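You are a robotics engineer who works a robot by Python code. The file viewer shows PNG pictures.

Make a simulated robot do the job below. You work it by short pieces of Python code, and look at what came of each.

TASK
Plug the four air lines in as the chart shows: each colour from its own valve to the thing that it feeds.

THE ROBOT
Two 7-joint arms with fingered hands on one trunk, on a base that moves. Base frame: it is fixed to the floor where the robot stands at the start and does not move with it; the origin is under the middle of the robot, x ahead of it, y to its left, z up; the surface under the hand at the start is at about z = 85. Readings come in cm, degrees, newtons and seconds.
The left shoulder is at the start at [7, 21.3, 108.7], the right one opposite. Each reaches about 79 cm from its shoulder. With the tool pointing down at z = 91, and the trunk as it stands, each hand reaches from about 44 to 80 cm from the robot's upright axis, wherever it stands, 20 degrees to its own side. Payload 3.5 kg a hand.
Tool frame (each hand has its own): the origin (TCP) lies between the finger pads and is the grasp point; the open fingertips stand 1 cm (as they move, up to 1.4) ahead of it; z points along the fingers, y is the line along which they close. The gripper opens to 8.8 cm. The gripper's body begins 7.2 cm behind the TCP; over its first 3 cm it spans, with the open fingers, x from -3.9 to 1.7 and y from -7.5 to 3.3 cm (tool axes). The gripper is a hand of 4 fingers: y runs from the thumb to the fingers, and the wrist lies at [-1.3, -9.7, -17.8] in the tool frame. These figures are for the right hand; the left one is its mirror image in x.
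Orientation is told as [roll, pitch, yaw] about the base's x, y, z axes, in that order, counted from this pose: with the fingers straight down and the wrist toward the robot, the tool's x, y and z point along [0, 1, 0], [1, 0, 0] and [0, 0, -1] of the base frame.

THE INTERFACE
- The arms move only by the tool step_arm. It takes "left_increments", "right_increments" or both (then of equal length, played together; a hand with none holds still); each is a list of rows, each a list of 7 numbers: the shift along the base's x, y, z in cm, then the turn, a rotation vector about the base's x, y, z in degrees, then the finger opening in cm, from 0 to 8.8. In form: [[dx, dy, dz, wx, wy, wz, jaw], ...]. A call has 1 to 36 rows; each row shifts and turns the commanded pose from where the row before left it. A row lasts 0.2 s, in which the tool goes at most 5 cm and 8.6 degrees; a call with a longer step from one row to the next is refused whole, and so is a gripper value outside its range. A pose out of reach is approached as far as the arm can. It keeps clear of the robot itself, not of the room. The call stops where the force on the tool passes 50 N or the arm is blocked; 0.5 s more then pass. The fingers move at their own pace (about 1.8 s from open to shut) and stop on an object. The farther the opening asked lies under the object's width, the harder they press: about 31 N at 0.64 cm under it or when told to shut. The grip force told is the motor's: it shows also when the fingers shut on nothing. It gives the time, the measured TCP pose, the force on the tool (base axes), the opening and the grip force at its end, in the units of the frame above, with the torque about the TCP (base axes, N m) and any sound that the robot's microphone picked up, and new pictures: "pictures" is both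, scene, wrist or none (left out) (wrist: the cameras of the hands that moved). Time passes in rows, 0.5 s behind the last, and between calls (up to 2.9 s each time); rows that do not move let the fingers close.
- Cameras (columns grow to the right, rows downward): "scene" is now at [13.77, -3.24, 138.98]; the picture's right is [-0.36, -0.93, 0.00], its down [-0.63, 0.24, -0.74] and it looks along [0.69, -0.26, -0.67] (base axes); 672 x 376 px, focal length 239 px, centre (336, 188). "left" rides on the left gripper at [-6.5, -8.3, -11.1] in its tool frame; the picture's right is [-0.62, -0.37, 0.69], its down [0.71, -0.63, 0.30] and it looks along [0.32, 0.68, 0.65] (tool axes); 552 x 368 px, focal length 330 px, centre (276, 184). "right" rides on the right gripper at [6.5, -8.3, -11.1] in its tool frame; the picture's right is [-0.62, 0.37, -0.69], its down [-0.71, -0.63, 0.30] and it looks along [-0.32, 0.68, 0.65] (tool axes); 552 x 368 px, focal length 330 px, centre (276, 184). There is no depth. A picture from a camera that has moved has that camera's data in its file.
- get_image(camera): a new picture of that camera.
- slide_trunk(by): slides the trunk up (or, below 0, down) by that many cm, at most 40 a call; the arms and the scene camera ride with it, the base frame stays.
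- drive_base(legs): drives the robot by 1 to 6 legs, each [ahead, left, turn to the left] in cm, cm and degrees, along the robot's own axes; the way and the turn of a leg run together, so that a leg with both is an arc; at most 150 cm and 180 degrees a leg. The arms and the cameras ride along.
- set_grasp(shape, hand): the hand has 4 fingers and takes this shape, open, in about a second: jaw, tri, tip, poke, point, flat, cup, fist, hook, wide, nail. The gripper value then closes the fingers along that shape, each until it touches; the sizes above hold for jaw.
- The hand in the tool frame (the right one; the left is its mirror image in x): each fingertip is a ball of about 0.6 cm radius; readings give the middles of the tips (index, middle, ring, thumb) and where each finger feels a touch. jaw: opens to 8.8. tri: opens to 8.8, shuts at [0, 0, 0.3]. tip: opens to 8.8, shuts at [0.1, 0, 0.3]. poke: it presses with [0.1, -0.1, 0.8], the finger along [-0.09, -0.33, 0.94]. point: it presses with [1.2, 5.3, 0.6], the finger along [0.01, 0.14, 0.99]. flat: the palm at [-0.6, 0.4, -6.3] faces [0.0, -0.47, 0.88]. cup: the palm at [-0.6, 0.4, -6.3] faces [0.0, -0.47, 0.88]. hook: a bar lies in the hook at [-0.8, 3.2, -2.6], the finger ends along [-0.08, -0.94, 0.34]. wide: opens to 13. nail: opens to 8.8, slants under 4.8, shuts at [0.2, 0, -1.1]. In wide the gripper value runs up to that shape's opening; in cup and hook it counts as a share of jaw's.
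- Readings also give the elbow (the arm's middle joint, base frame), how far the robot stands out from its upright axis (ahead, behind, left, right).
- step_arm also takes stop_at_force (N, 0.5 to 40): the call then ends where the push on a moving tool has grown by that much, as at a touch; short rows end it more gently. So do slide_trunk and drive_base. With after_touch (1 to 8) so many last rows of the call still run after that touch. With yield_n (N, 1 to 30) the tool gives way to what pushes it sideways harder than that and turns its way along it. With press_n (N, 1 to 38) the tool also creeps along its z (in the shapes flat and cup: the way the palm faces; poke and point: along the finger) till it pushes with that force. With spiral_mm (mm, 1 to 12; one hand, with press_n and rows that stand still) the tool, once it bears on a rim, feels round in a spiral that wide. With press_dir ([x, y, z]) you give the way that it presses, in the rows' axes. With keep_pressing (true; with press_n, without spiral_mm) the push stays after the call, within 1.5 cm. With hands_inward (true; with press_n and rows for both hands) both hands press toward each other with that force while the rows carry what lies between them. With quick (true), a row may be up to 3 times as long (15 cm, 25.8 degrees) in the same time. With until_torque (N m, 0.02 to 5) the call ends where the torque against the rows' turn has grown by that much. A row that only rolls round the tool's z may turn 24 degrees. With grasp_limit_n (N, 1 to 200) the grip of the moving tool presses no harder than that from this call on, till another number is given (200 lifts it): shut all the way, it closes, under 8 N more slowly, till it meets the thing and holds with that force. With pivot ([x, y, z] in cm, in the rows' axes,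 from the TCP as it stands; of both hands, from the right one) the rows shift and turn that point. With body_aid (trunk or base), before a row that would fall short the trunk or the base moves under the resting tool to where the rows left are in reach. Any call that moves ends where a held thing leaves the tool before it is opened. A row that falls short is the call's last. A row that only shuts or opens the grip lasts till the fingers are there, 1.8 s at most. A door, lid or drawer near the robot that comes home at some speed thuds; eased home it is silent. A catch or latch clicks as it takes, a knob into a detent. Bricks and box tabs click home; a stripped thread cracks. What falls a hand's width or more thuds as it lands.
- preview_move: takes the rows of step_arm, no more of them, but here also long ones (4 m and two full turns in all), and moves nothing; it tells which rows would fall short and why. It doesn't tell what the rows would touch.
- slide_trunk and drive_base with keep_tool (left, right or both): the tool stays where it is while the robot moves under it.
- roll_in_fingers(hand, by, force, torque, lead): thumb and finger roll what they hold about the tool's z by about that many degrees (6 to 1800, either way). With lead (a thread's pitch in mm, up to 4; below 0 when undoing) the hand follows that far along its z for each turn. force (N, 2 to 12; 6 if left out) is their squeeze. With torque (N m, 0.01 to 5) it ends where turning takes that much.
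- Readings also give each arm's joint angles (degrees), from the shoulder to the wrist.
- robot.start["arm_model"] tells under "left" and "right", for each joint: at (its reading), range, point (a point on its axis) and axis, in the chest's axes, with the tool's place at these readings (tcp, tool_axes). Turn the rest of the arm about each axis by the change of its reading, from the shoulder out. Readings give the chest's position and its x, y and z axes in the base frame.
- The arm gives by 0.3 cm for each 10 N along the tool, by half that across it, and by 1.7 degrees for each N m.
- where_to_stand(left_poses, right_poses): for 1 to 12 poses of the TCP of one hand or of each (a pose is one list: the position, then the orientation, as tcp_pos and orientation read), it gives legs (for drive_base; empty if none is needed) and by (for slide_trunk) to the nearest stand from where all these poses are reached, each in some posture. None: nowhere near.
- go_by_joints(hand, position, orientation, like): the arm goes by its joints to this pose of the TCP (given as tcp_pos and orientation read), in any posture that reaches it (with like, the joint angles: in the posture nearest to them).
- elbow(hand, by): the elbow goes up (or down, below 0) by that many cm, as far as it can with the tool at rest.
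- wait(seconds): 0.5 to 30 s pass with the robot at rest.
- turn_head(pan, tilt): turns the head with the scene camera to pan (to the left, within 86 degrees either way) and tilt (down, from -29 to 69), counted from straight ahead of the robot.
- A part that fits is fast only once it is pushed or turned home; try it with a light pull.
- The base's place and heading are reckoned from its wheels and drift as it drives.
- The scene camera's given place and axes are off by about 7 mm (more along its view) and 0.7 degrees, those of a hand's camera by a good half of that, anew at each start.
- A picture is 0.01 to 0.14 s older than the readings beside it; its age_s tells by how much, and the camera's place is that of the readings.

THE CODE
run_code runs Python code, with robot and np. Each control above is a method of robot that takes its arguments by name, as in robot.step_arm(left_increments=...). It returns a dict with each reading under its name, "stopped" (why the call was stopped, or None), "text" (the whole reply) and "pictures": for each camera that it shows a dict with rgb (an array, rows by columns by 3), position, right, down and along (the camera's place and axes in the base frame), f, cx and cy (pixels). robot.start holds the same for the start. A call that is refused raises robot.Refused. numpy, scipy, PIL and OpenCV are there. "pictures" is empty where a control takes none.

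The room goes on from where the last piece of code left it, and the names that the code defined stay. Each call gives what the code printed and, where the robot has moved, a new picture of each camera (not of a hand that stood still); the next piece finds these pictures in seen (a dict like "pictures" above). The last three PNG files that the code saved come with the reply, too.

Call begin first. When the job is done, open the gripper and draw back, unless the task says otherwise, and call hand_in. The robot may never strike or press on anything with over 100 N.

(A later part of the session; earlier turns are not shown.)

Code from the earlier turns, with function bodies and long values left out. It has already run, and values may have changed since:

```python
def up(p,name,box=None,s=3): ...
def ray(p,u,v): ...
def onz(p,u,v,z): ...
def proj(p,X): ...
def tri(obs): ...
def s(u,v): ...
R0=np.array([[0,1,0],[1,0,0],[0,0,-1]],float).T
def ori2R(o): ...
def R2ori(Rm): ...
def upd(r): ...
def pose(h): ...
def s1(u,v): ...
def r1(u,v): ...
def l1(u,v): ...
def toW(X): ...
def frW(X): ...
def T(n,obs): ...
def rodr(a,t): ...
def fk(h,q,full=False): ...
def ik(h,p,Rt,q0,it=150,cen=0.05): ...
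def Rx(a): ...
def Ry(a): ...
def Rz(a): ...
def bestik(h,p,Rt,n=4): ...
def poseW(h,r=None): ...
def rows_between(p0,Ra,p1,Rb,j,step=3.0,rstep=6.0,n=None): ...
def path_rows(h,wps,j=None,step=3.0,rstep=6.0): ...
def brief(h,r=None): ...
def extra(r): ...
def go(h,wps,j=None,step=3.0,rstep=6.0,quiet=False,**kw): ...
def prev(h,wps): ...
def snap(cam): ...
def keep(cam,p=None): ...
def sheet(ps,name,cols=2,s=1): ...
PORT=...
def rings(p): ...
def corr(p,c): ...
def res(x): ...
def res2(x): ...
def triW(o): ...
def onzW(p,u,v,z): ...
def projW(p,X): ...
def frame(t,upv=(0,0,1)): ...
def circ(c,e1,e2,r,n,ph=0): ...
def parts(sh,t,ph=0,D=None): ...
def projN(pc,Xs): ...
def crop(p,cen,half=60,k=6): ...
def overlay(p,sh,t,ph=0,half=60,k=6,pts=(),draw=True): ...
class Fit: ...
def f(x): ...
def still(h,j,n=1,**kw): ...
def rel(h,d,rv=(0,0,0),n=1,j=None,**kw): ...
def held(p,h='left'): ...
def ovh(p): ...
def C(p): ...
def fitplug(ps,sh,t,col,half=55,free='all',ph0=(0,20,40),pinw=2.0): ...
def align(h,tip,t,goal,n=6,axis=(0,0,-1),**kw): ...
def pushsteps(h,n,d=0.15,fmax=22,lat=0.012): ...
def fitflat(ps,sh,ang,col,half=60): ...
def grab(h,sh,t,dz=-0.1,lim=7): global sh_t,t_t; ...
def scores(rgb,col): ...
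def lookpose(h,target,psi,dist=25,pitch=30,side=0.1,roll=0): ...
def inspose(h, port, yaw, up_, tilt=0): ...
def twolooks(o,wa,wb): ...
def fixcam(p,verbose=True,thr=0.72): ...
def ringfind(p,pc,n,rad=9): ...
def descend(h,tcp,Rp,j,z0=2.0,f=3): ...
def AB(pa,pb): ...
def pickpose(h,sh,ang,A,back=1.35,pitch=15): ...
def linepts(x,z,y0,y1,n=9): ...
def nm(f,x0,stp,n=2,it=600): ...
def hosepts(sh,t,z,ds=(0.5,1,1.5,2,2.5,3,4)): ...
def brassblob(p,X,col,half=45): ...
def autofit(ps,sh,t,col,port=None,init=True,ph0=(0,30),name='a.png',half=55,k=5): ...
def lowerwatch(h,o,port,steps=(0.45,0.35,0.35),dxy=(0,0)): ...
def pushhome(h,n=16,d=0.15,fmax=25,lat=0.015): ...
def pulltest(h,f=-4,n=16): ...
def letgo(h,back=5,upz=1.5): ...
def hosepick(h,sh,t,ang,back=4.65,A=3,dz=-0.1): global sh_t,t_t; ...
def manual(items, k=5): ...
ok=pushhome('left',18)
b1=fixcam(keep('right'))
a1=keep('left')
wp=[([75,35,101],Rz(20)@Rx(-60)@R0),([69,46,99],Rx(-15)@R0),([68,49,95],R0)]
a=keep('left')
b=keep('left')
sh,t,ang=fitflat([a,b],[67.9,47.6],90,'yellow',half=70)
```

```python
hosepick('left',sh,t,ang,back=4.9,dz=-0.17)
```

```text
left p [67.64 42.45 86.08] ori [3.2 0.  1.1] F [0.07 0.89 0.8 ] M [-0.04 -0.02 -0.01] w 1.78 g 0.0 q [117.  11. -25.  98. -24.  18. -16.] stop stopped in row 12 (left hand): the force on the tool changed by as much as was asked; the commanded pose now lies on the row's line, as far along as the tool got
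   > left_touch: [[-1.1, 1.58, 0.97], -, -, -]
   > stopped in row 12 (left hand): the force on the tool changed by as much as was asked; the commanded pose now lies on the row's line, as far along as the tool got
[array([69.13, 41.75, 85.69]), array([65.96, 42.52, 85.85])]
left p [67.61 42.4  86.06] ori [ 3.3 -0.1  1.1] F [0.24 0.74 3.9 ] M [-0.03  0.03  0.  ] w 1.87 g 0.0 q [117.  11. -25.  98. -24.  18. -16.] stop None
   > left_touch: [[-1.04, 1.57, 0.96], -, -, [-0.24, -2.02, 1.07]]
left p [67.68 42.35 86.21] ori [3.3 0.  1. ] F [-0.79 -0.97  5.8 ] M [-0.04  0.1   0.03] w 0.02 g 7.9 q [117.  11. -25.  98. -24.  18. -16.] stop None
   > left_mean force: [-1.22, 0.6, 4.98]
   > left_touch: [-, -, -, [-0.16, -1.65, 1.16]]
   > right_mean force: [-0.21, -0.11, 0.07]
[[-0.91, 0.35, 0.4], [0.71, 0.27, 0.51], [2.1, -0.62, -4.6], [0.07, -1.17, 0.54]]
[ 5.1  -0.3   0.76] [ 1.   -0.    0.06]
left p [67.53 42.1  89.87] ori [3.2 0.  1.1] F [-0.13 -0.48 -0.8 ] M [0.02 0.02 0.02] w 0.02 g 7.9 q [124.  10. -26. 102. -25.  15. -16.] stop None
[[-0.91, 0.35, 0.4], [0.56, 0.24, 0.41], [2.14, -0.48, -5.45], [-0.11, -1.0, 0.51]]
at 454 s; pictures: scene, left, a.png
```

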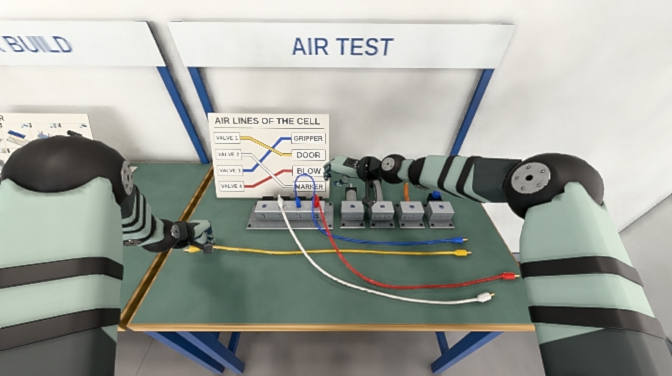

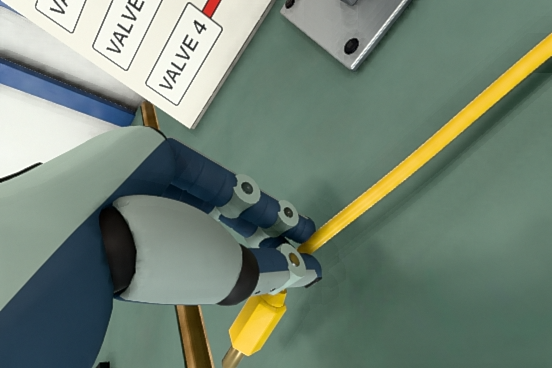

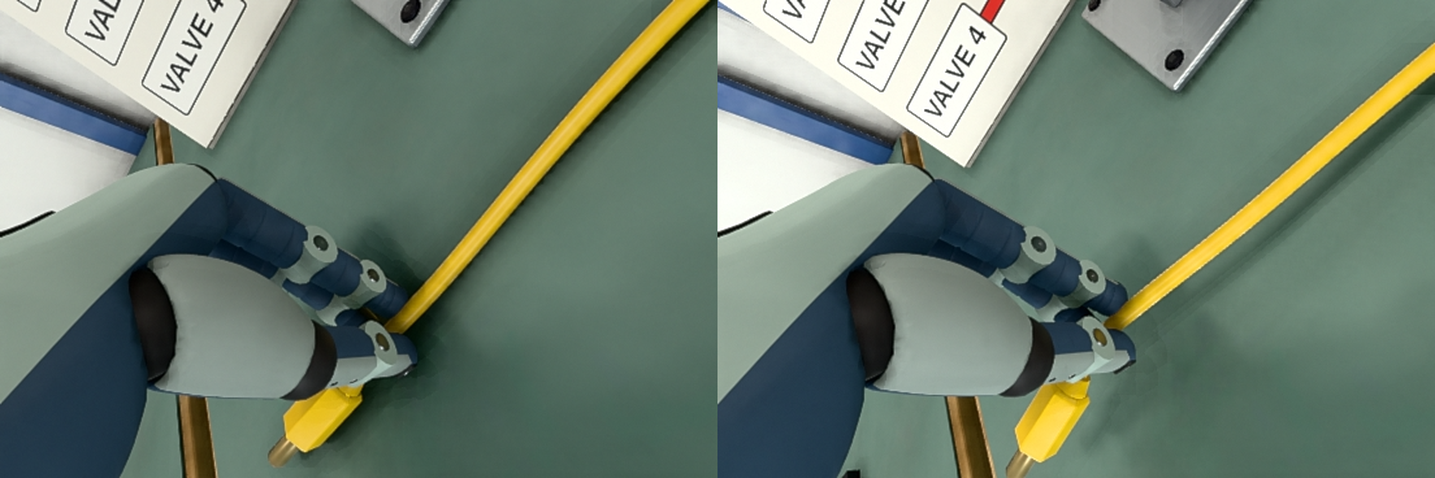

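```python
tgt,Ri=inspose('left','v1',28,2.5,0);Ri=Rz(28)@Ry(-6)@Rx(-87)@R0;print(tgt)
wp=[([68,38,95],Rz(10)@Rx(-15)@R0),([71,31,100],Rz(20)@Rx(-60)@R0),(tgt+[-5,1,1.5],Ri),(tgt,Ri)]
prev('left',wp)
r=go('left',wp,step=1.5,rstep=4)
w1=lookpose('right',PORT['v1']+[0,0,2.5],64,35,pitch=24,roll=10,side=0.05);print(w1[0])
prev('right',[w1])
```

```text
[82.37 29.62 99.31]
every row is in reach
left fingertips at the last pose, as now bent (base frame): [[87.9, -3.9, 100.2], [87.9, -3.9, 98.7], [86.7, 2.0, 97.5], [86.6, -4.1, 99.3]]
left p [82.16 29.73 99.38] ori [-87.3  -6.   28.4] F [0.37 0.69 0.3 ] M [ 0.01 -0.02  0.01] w 0.02 g 7.9 q [ 90.  36.  19.  62. -61.  19.  20.] stop None
[ 81.29  11.07 106.38]
every row is in reach
right fingertips at the last pose, as now bent (base frame): [[79.9, -18.9, 106.6], [80.9, -20.0, 106.7], [78.8, -23.2, 110.6], [78.7, -21.3, 105.6]]
at 461 s; pictures: scene, left
```

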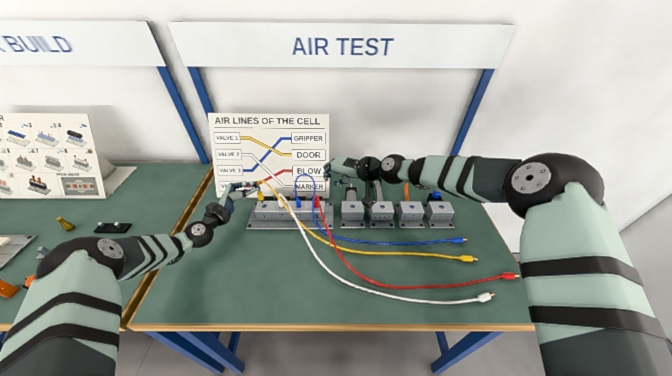

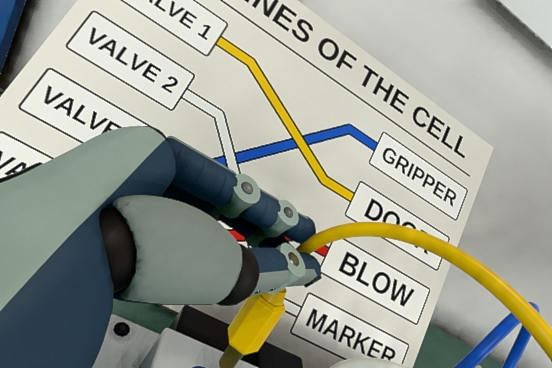

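```python
go('right',[(w1[0]+[0,-5,0],w1[1]),w1],quiet=True,step=1.5)
b1=fixcam(keep('right'));a1=fixcam(keep('left'))
sh,t=held(a1)
sh2,t2,ph=autofit([b1,a1],sh,[0,0,-1],'yellow','v1')
```

```text
right [('v1', [-1.0, 3.0], 0.91)]
left []
tip [-0.74 -0.03  2.55] axis [-0.01 -0.03 -1.  ] ph 81
at 462 s; pictures: scene, right, a.png
```

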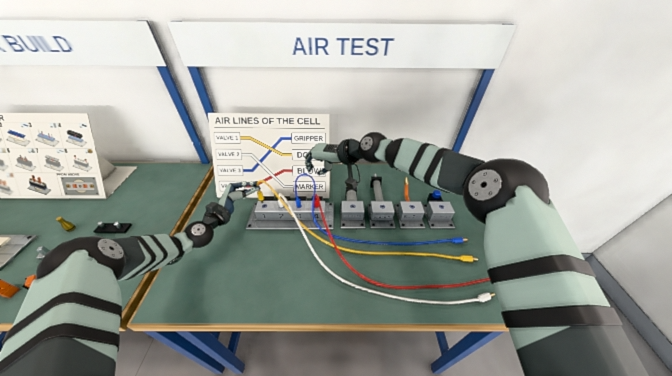

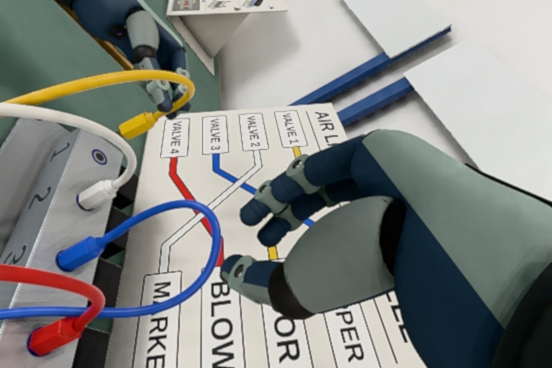

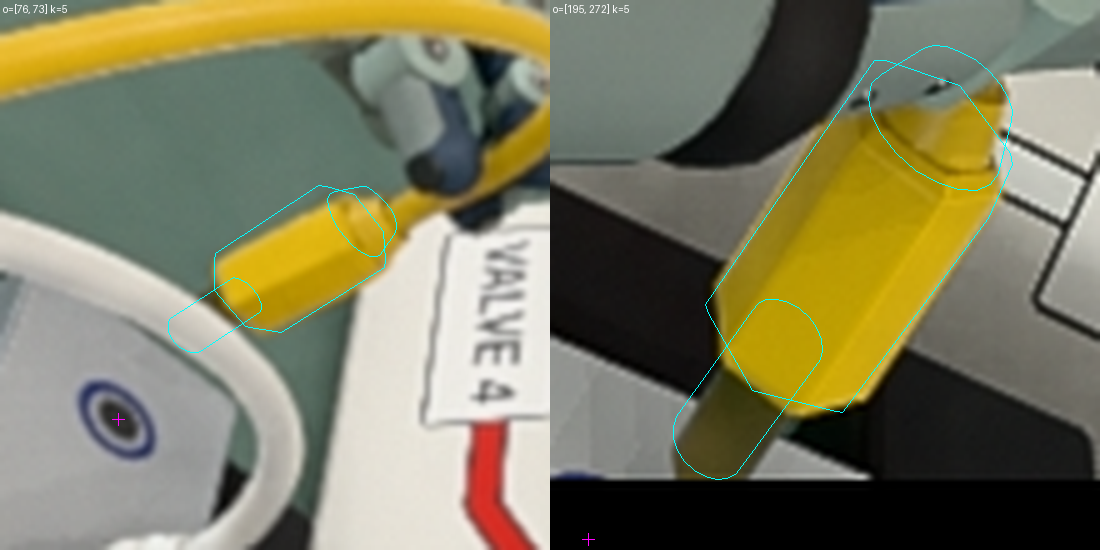

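```python
r=align('left',PORT['v1']+[-0.85,-0.03,2.5],[-0.08,-0.02,-1],PORT['v1']+[0,0,0.6],n=6)
b1=fixcam(keep('right'));a1=fixcam(keep('left'))
sh2,t2,ph=autofit([b1,a1],PORT['v1']+[0,0,2.2],[0,0,-1],'yellow','v1',init=False,k=6)
```

```text
left p [82.69 29.59 97.45] ori [-88.3 -10.6  28.4] F [-0.24 -0.21  0.3 ] M [ 0.06 -0.03 -0.01] w 0.02 g 7.8 q [ 81.  33.  22.  50. -65.  20.  20.] stop None
right [('v1', [1.6, 3.2], 0.85)]
left []
tip [ 0.03 -0.2   0.72] axis [ 0.01 -0.03 -1.  ] ph 19
at 465 s; pictures: scene, left, a.png
```

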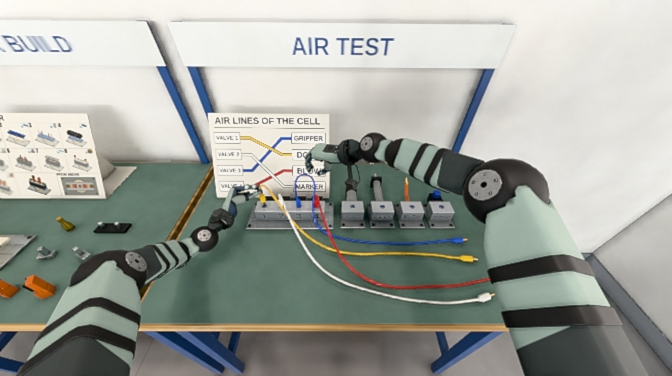

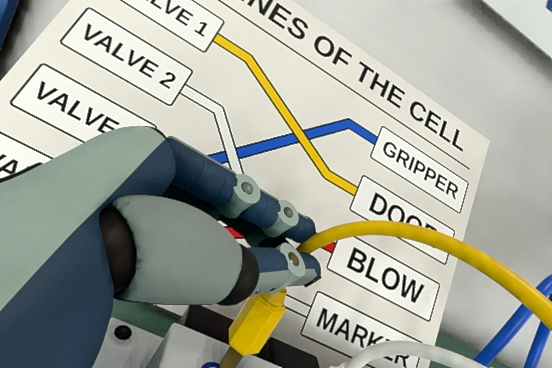

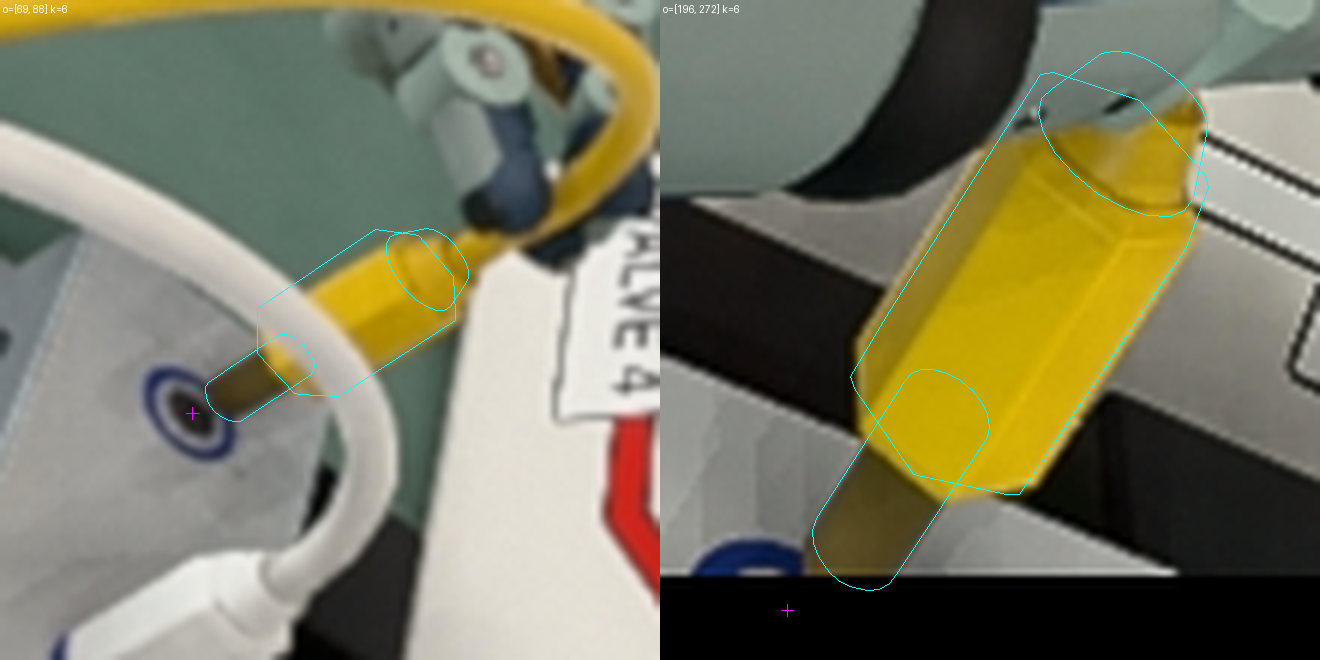

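```python
rel('left',[-0.05,0.18,-0.42],n=2)
b1,a1=lowerwatch('left','right','v1',steps=(0.2,0.3,0.3,0.3))
```

```text
left p [82.56 29.81 97.16] ori [-88.3 -10.7  28.4] F [ 0.15 -0.91 -0.4 ] M [ 0.02  0.01 -0.01] w 0.02 g 7.7 q [ 80.  33.  22.  49. -65.  20.  21.] stop None
[82.4  29.75 96.88] [ 0.13 -0.15 -0.72] 
[82.63 29.8  96.43] [ 0.47 -0.24 -0.32] 
[82.57 29.95 96.31] [0.07 0.68 1.83] 
[82.46 29.88 96.07] [0.04 0.34 4.19] 
right [('v1', [1.2, 3.4], 0.8)]
left []
at 470 s; pictures: scene, left, a.png
```

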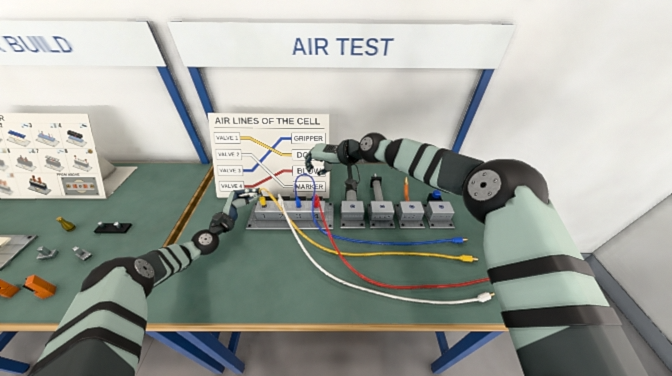

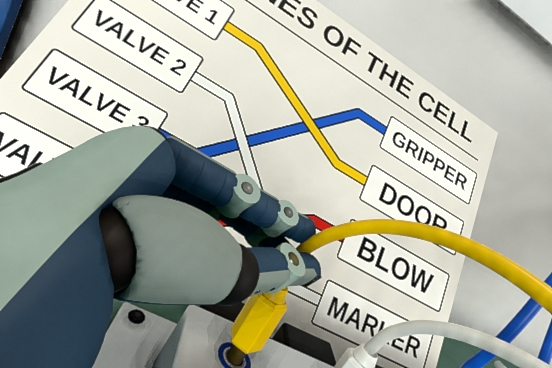

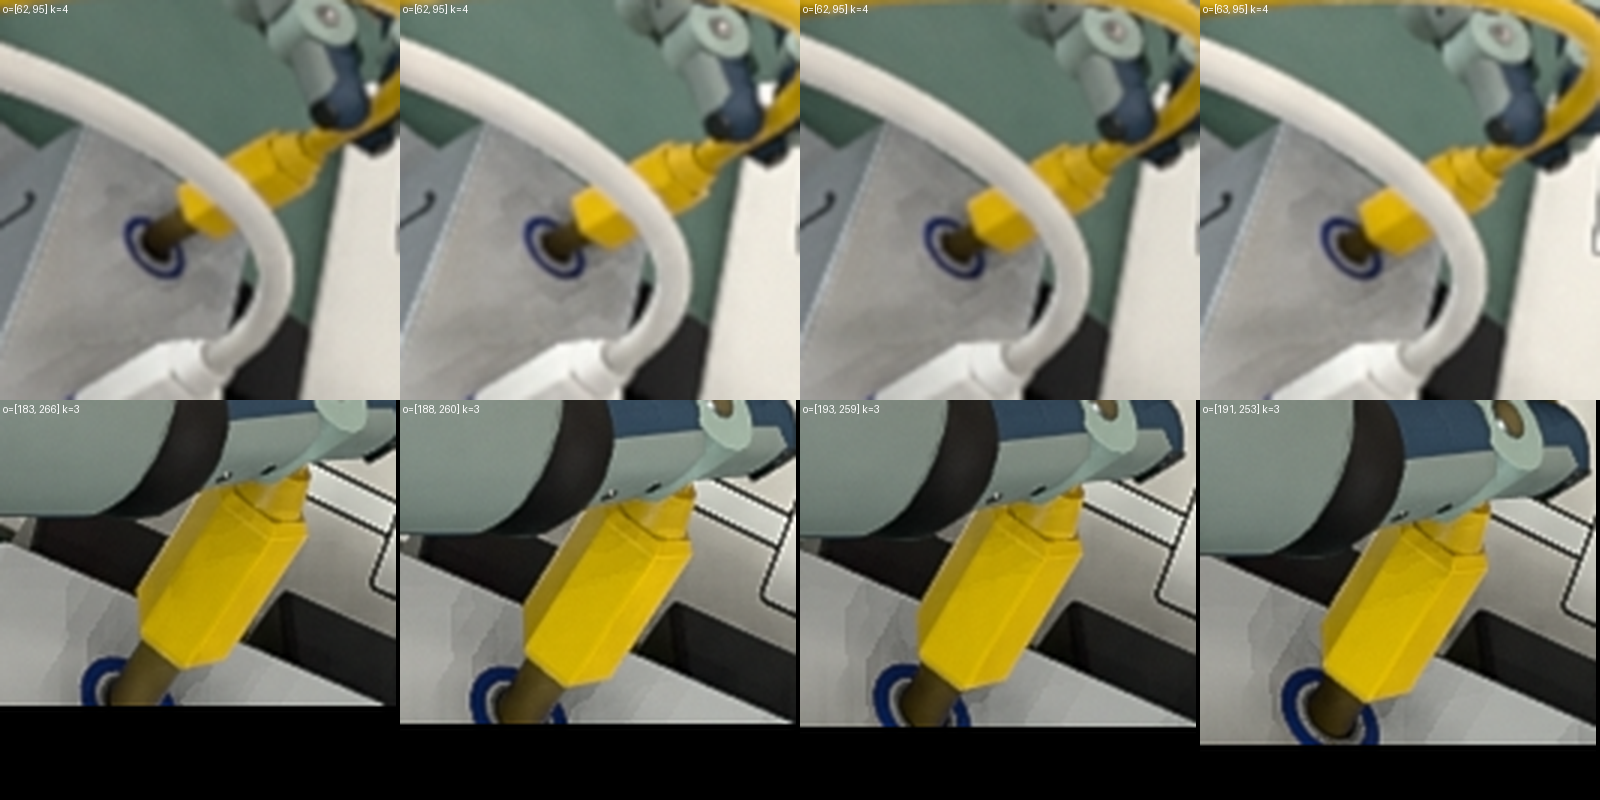

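```python
r=still('left',0,3,grasp_limit_n=18)
r=pushsteps('left',4,d=0.15,fmax=7,lat=0.02)
r=still('left',0,3,grasp_limit_n=30)
ok=pushhome('left',18);print(ok)
b1=fixcam(keep('right'));a1=keep('left')
sheet([overlay(p,PORT['v1'],[0,0,-1],19,half=55,k=6,pts=[PORT['v1']]) for p in (b1,a1)],'a.png',2)
```

```text
left p [82.48 29.79 95.94] ori [-88.2 -10.6  28.5] F [0.28 0.65 3.2 ] M [ 0.    0.02 -0.01] w 0.02 g 17.8 q [ 77.  32.  23.  45. -65.  19.  22.] stop None
   > left_mean force: [0.28, 0.12, 3.68]
   > right_mean force: [0.03, 0.07, 0.06]
0 [82.54 29.79 95.86] [0.37 0.44 2.5 ] 0.02 17.8 [] 
1 [82.53 29.71 95.67] [0.25 0.09 3.57] 0.02 17.8 [] 
2 [82.51 29.74 95.65] [0.2  0.01 4.71] 0.02 18.2 [] 
3 [82.67 29.81 95.73] [0.5  0.08 6.27] 0.02 17.8 [] 
left p [82.56 29.93 95.68] ori [-88.5 -10.8  28.6] F [ 0.65 -0.28  7.1 ] M [-0.02 -0.02  0.01] w 0.02 g 29.8 q [ 75.  31.  24.  43. -65.  19.  23.] stop None
   > left_mean force: [0.19, -0.21, 5.85]
   > right_mean force: [0.4, 0.05, -0.29]
0 [82.74 29.85 95.64] [ 0.66 -0.01  6.92] 30.1 [] 
1 [82.8  29.81 95.47] [ 0.18 -0.37  7.75] 30.0 [] 
2 [82.65 29.84 95.39] [0.58 0.25 8.25] 30.0 [] 
3 [82.68 29.78 95.3 ] [0.35 0.04 9.89] 29.7 [] 
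4 [82.53 29.7  95.26] [ 0.01  0.23 11.2 ] 30.7 [] 
5 [82.78 29.96 95.23] [ 0.29 -0.15 11.61] 30.5 [] 
6 [82.67 29.87 94.78] [ 0.66 -0.28 10.78] 29.5 ['heard: snap'] 
7 [82.69 29.86 94.76] [ 0.65 -0.43 10.67] 30.0 [] 
True
right []
at 480 s; pictures: scene, left, a.png
```

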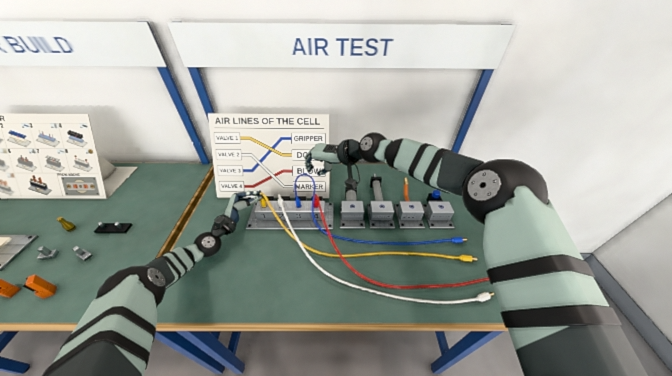

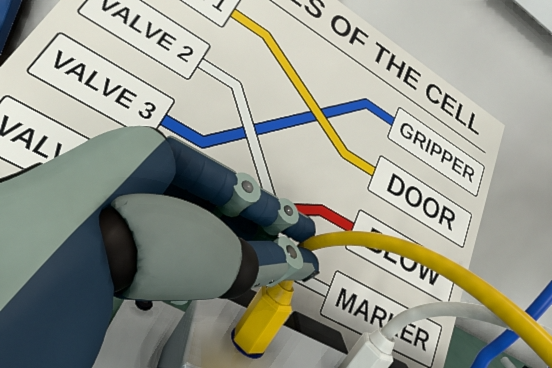

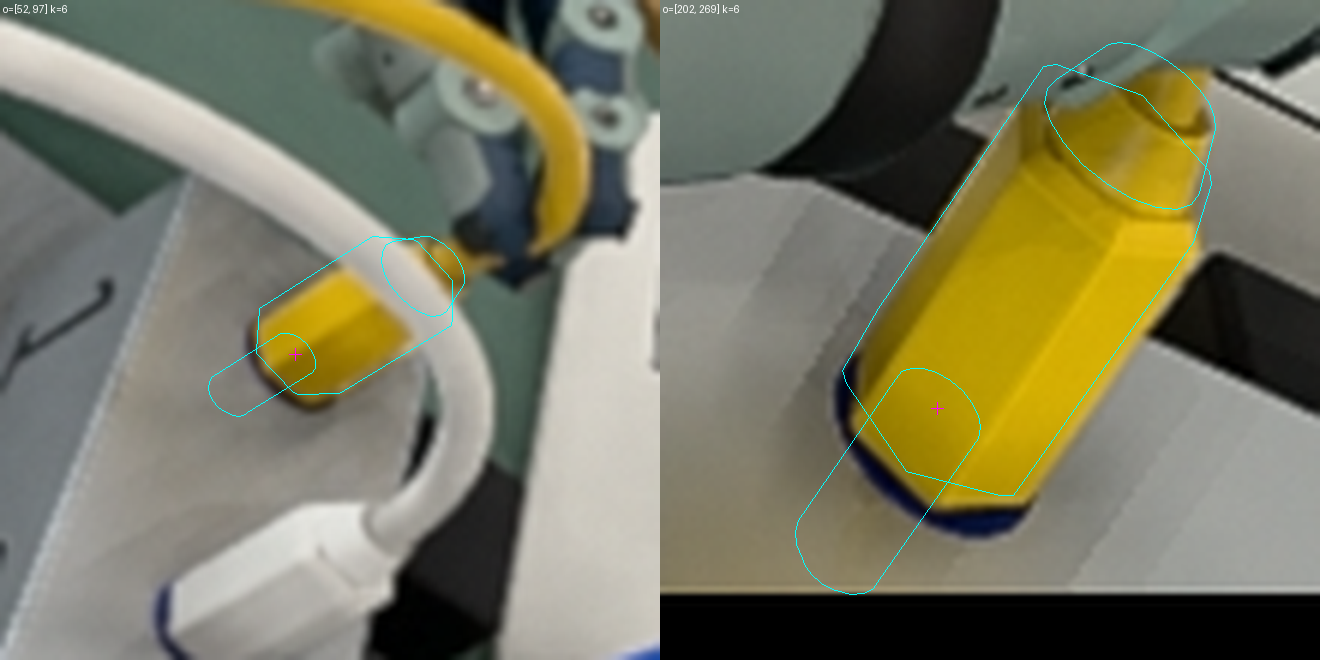

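```python
r=pulltest('left',f=-4,n=10)
letgo('left')
a1=keep('left')
go('left',[([72,38,104],Rz(10)@Rx(-50)@R0),([64,32,110],Rx(-10)@R0)],j=1.5,quiet=True)
go('right',[(w1[0]+[-2,-8,3],w1[1]),([68,-22,108],Rz(10)@R0),([64,-34,102],R0)],j=2.0)
a=fixcam(keep('right'))
sheet([a1,a],'a.png',2,1.4)
```

```text
0 [82.73 29.84 94.81] [-0.05 -0.25  6.3 ] [] 
1 [82.75 29.79 94.92] [ 0.56 -0.87  2.59] [] 
2 [82.67 29.62 95.04] [ 0.23 -0.86 -0.19] [] 
3 [82.8  29.83 95.11] [ 0.05 -1.13 -4.16] [] 
left p [80.2  34.17 96.6 ] ori [-88.3 -10.6  28.4] F [-0.03 -0.45 -0.4 ] M [0.   0.02 0.  ] w 2.33 g 0.1 q [ 78.  37.  20.  48. -70.  17.  22.] stop None
right p [ 63.89 -33.84 102.03] ori [-0.2  0.3  0.1] F [-0.17 -0.39  0.4 ] M [ 0.02 -0.02 -0.02] w 2.1 g 0.1 q [159.  37. -12. 112.   8.  -4. -39.] stop None
right [('B', [0.6, 1.2], 0.93), ('M', [0.4, 1.0], 0.92)]
at 495 s; pictures: scene, right, left, a.png
```

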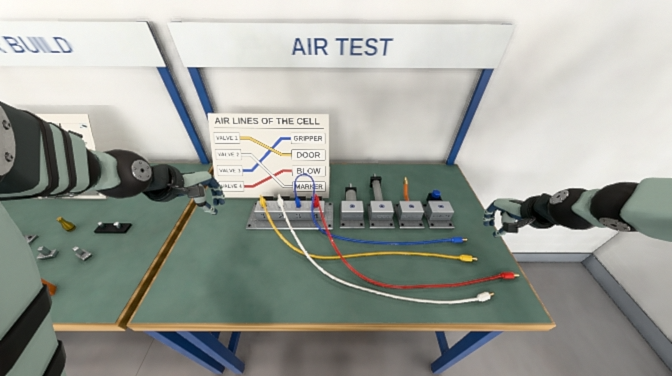

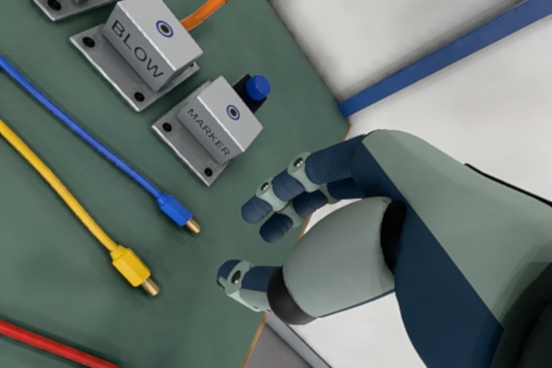

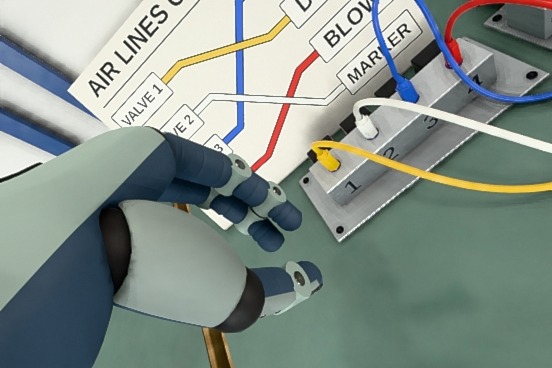

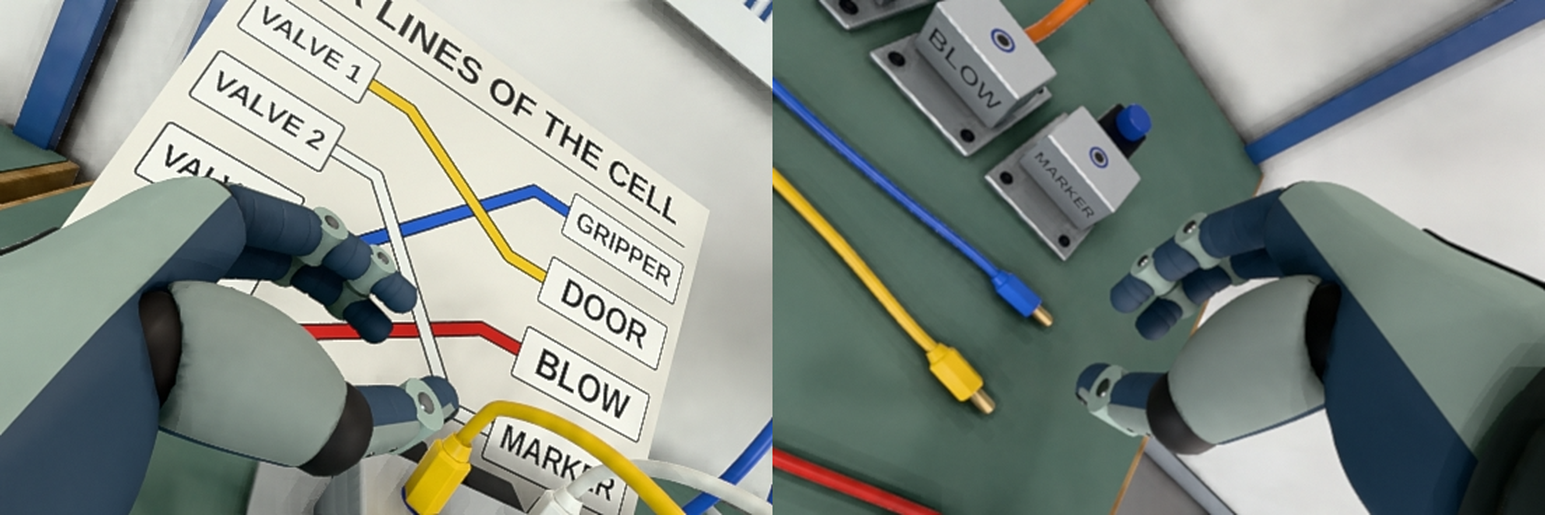

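```python
X=onzW(a,187,220,85.75);Y=onzW(a,163,200,85.75);print(X,Y)
ang0=np.degrees(np.arctan2(*(X-Y)[1::-1]))
go('right',[([X[0],X[1]-1.5,95],R0)],quiet=True)
a=keep('right')
go('right',[([X[0]+1,X[1]+4,91],Rx(-3)@R0)])
b=keep('right')
sh,t,ang=fitflat([a,b],X[:2],ang0,'blue',half=70)
sheet([overlay(p,sh,t,half=120,k=3,pts=hosepts(sh,t,85.75)) for p in (a,b)],'a.png')
```

```text
[ 71.79 -35.09  85.75] [ 71.53 -32.11  85.75]
right p [ 73.04 -31.12  90.88] ori [-2.8  0.1 -0.3] F [-0.29 -0.87  0.5 ] M [-0.02  0.02 -0.01] w 2.1 g 0.0 q [125.  31.   4.  90.   5.   3. -32.] stop None
fit [ 71.73 -35.03  85.75] -86.6230317144946
at 497 s; pictures: scene, right, a.png
```

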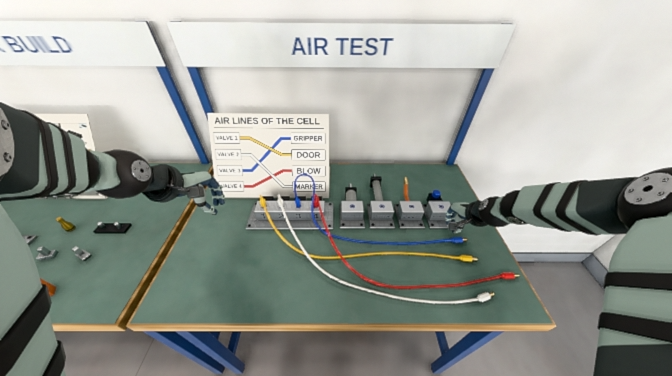

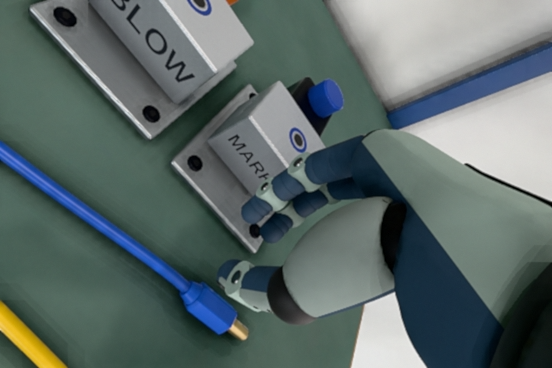

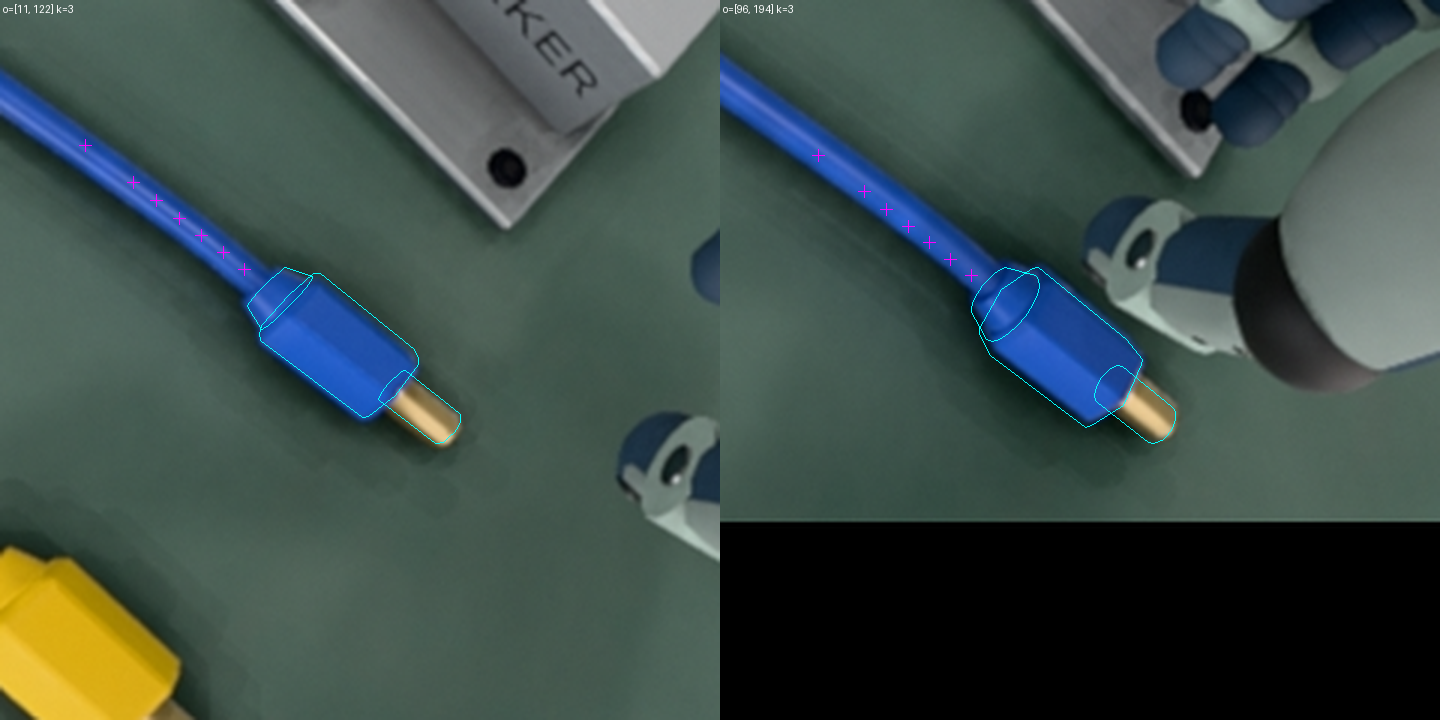

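```python
hosepick('right',sh+[0.05,0,0],t,ang,back=4.9,dz=-0.15)
```

```text
right p [ 71.78 -30.18  86.01] ori [-3.1  0.2  3.5] F [-0.6   0.41  1.6 ] M [ 0.    0.   -0.03] w 2.2 g 0.1 q [118.  31.   4.  90.  -0.   8. -36.] stop stopped in row 13 (right hand): the force on the tool changed by as much as was asked; the commanded pose now lies on the row's line, as far along as the tool got
   > right_touch: [[1.12, 1.6, 1.0], -, -, -]
   > stopped in row 13 (right hand): the force on the tool changed by as much as was asked; the commanded pose now lies on the row's line, as far along as the tool got
[array([ 73.22, -29.47,  85.74]), array([ 70.06, -30.31,  85.78])]
right p [ 71.78 -30.16  86.  ] ori [-3.1  0.1  3.4] F [ 0.08 -1.26  3.2 ] M [ 0.06 -0.02 -0.04] w 2.18 g 0.1 q [118.  31.   4.  90.  -1.   8. -36.] stop None
   > right_touch: [[1.08, 1.65, 1.02], -, -, -]
right p [ 71.75 -30.02  86.14] ori [-3.1  0.2  3.5] F [-0.43 -0.28  4.3 ] M [ 0.04  0.05 -0.01] w 0.0 g 8.1 q [118.  31.   4.  90.  -0.   8. -36.] stop None
   > left_mean force: [-0.01, 0.07, -0.04]
   > right_mean force: [0.44, -0.82, 3.48]
   > right_touch: [-, [-0.44, 0.31, 1.15], -, [0.27, -1.5, 1.11]]
[[0.85, 0.28, 0.39], [-0.7, 0.57, 0.41], [-2.1, -0.6, -4.97], [-0.01, -1.07, 0.45]]
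[-4.97 -0.3   0.66] [-1.   -0.    0.05]
right p [ 71.53 -29.93  89.75] ori [-3.1  0.2  3.5] F [-0.08  0.72 -0.8 ] M [-0.01 -0.03 -0.02] w 0.0 g 7.8 q [125.  31.   2.  94.   2.   6. -36.] stop None
[[0.85, 0.28, 0.39], [-0.7, 0.57, 0.41], [-2.05, -0.25, -5.48], [-0.01, -1.07, 0.45]]
at 506 s; pictures: scene, right, a.png
```

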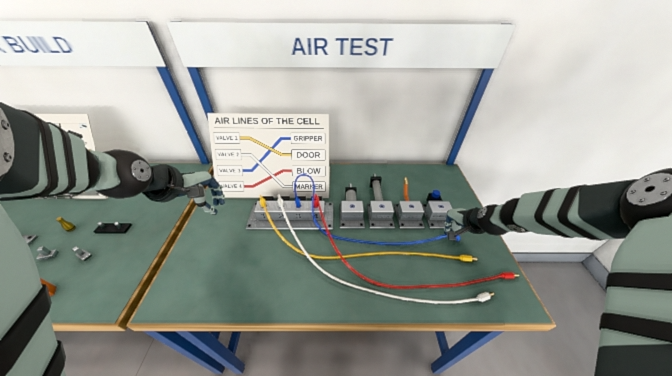

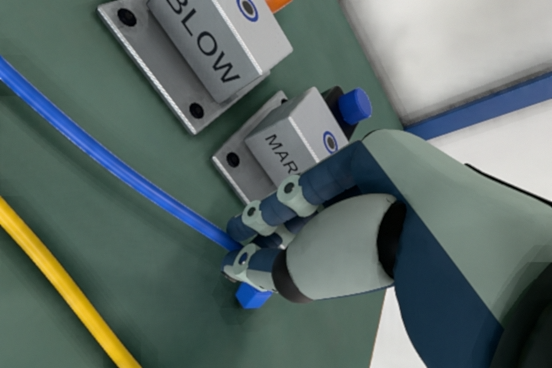

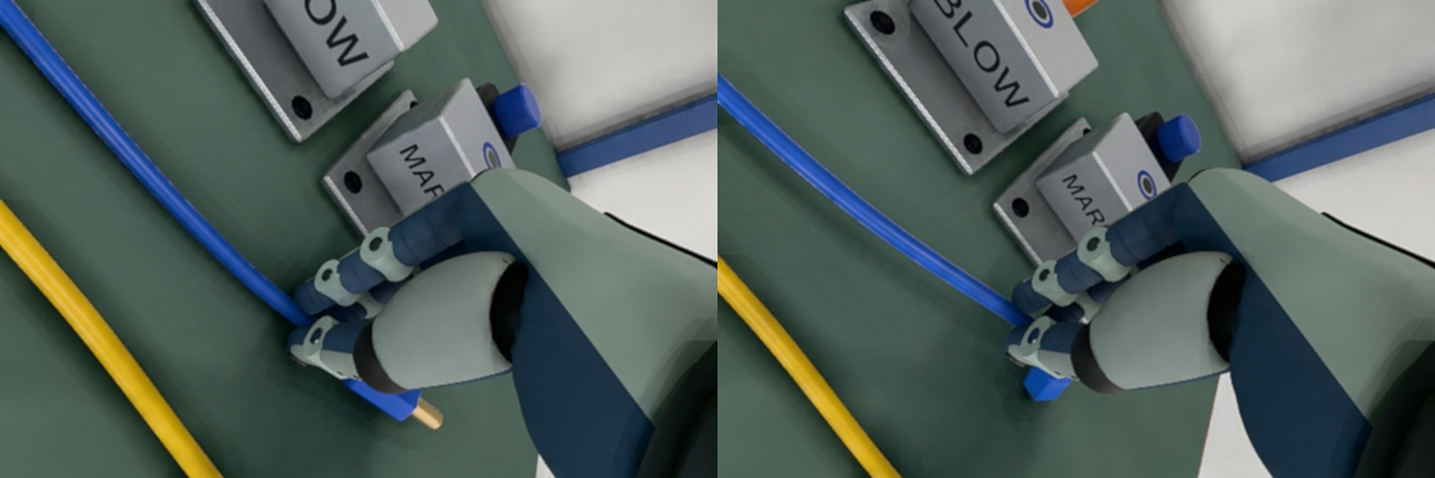

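```python
tgt,Ri=inspose('right','G',28,3.0,0);Ri=Rz(-28)@Ry(-6)@Rx(87)@R0;print(tgt)
wp=[([68,-25,96],Rz(-10)@Rx(15)@R0),([65,-10,101],Rz(-20)@Rx(60)@R0),(tgt+[-6,-1,1.5],Ri),(tgt,Ri)]
prev('right',wp)
r=go('right',wp,step=1.5,rstep=4)
w1=lookpose('left',PORT['G']+[0,0,2.5],-52,34,pitch=22,roll=10,side=0.05);print(w1[0])
prev('left',[w1])
```

```text
[82.27 -1.12 99.67]
every row is in reach
right fingertips at the last pose, as now bent (base frame): [[76.4, -31.8, 100.6], [76.7, -32.1, 99.1], [71.6, -35.4, 98.0], [75.6, -30.8, 99.7]]
right p [ 82.38  -0.99 100.  ] ori [ 87.   -5.9 -28.3] F [-0.17 -0.39 -0.6 ] M [ 0.01 -0.06 -0.03] w 0.0 g 8.0 q [ 87.  25.  41.  76. -46.  31.   2.] stop None
[ 78.26  15.75 106.35]
every row is in reach
left fingertips at the last pose, as now bent (base frame): [[78.0, -16.2, 106.4], [79.4, -15.9, 106.6], [79.4, -12.2, 110.7], [78.3, -13.6, 105.5]]
at 513 s; pictures: scene, right
```

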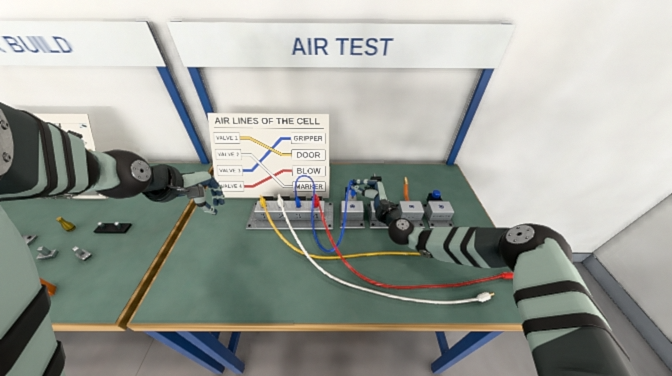

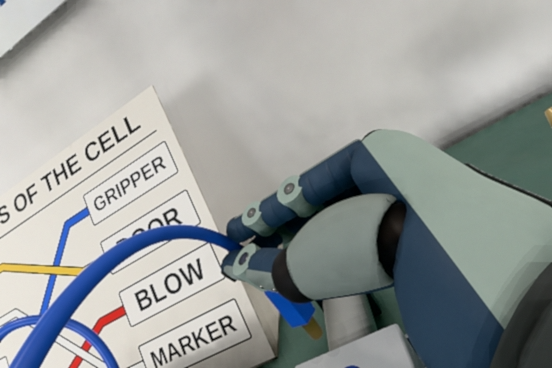

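```python
go('left',[(w1[0]+[-4,6,3],w1[1]),w1],quiet=True,step=1.5)
b1=fixcam(keep('left'));a1=fixcam(keep('right'))
sh,t=held(a1,'right')
sheet([overlay(p,sh,t,half=60,k=6,pts=[PORT['G']]) for p in (b1,a1)],'b.png',2)
sh2,t2,ph=autofit([b1,a1],sh,[0,0,-1],'blue','G')
```

```text
left [('G', [-0.8, 1.8], 0.92), ('D', [-0.6, 1.4], 0.91)]
right []
tip [0.4  0.15 3.33] axis [ 0.01  0.01 -1.  ] ph 40
at 520 s; pictures: scene, left, b.png, a.png
```

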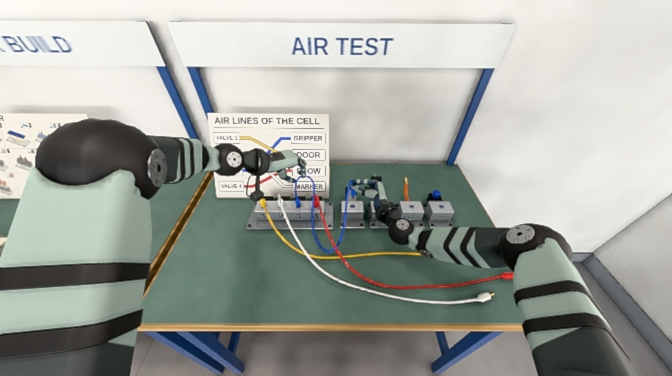

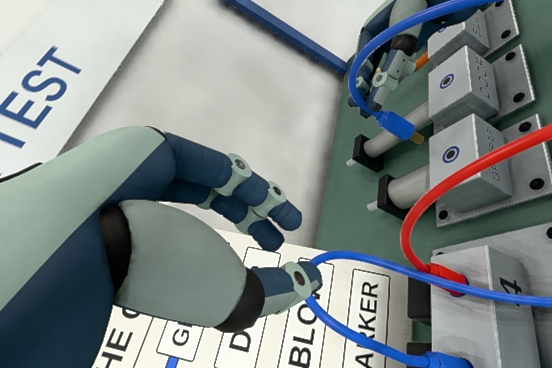

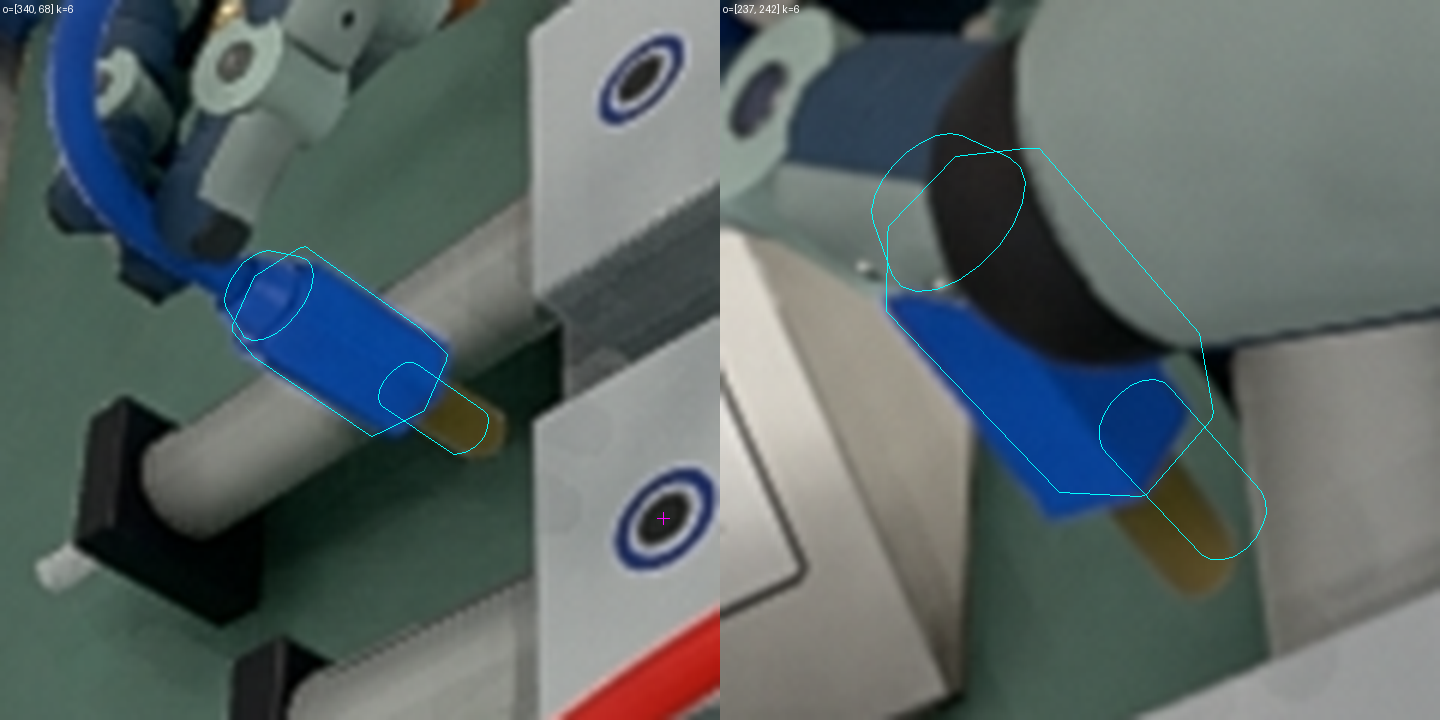

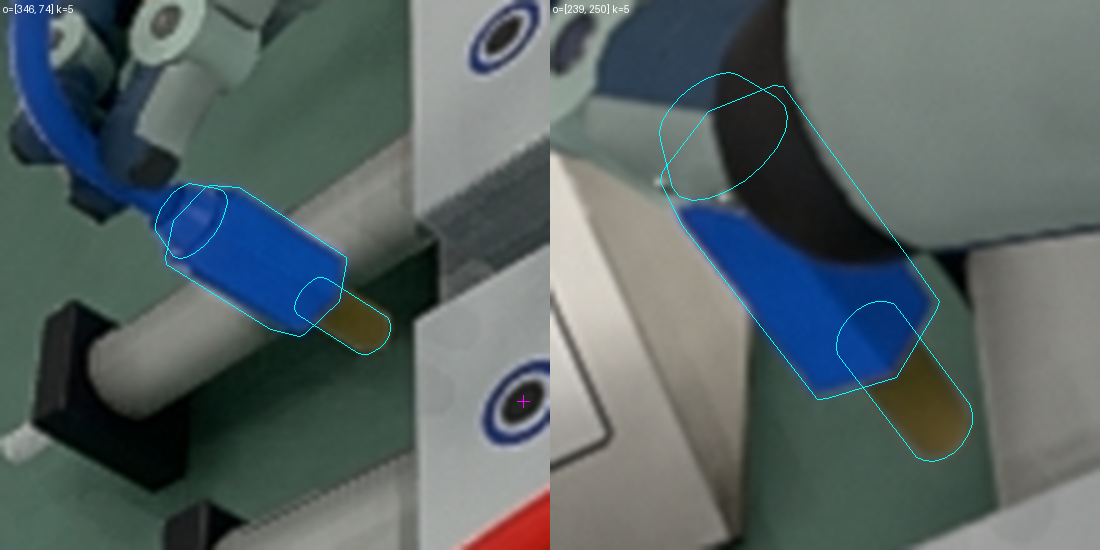

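```python
r=align('right',sh2+1.6*t2,t2,PORT['G']+[0,0,0.65],n=6)
b1=fixcam(keep('left'));a1=fixcam(keep('right'))
sh2,t2,ph=autofit([b1,a1],PORT['G']+[0,0,2.25],[0,0,-1],'blue','G',init=False,ph0=(40,),k=6)
```

```text
right p [82.09 -1.12 97.13] ori [ 86.3  -5.8 -28.1] F [-0.35 -1.   -0.1 ] M [ 0.03 -0.02  0.  ] w 0.0 g 7.9 q [ 83.  24.  40.  72. -48.  30.   2.] stop None
left [('G', [-0.4, 1.8], 0.84), ('D', [-0.6, 1.4], 0.86)]
right [('G', [-3.8, -0.2], 0.86)]
tip [0.   0.09 0.32] axis [ 0.    0.02 -1.  ] ph 40
at 522 s; pictures: scene, right, a.png
```

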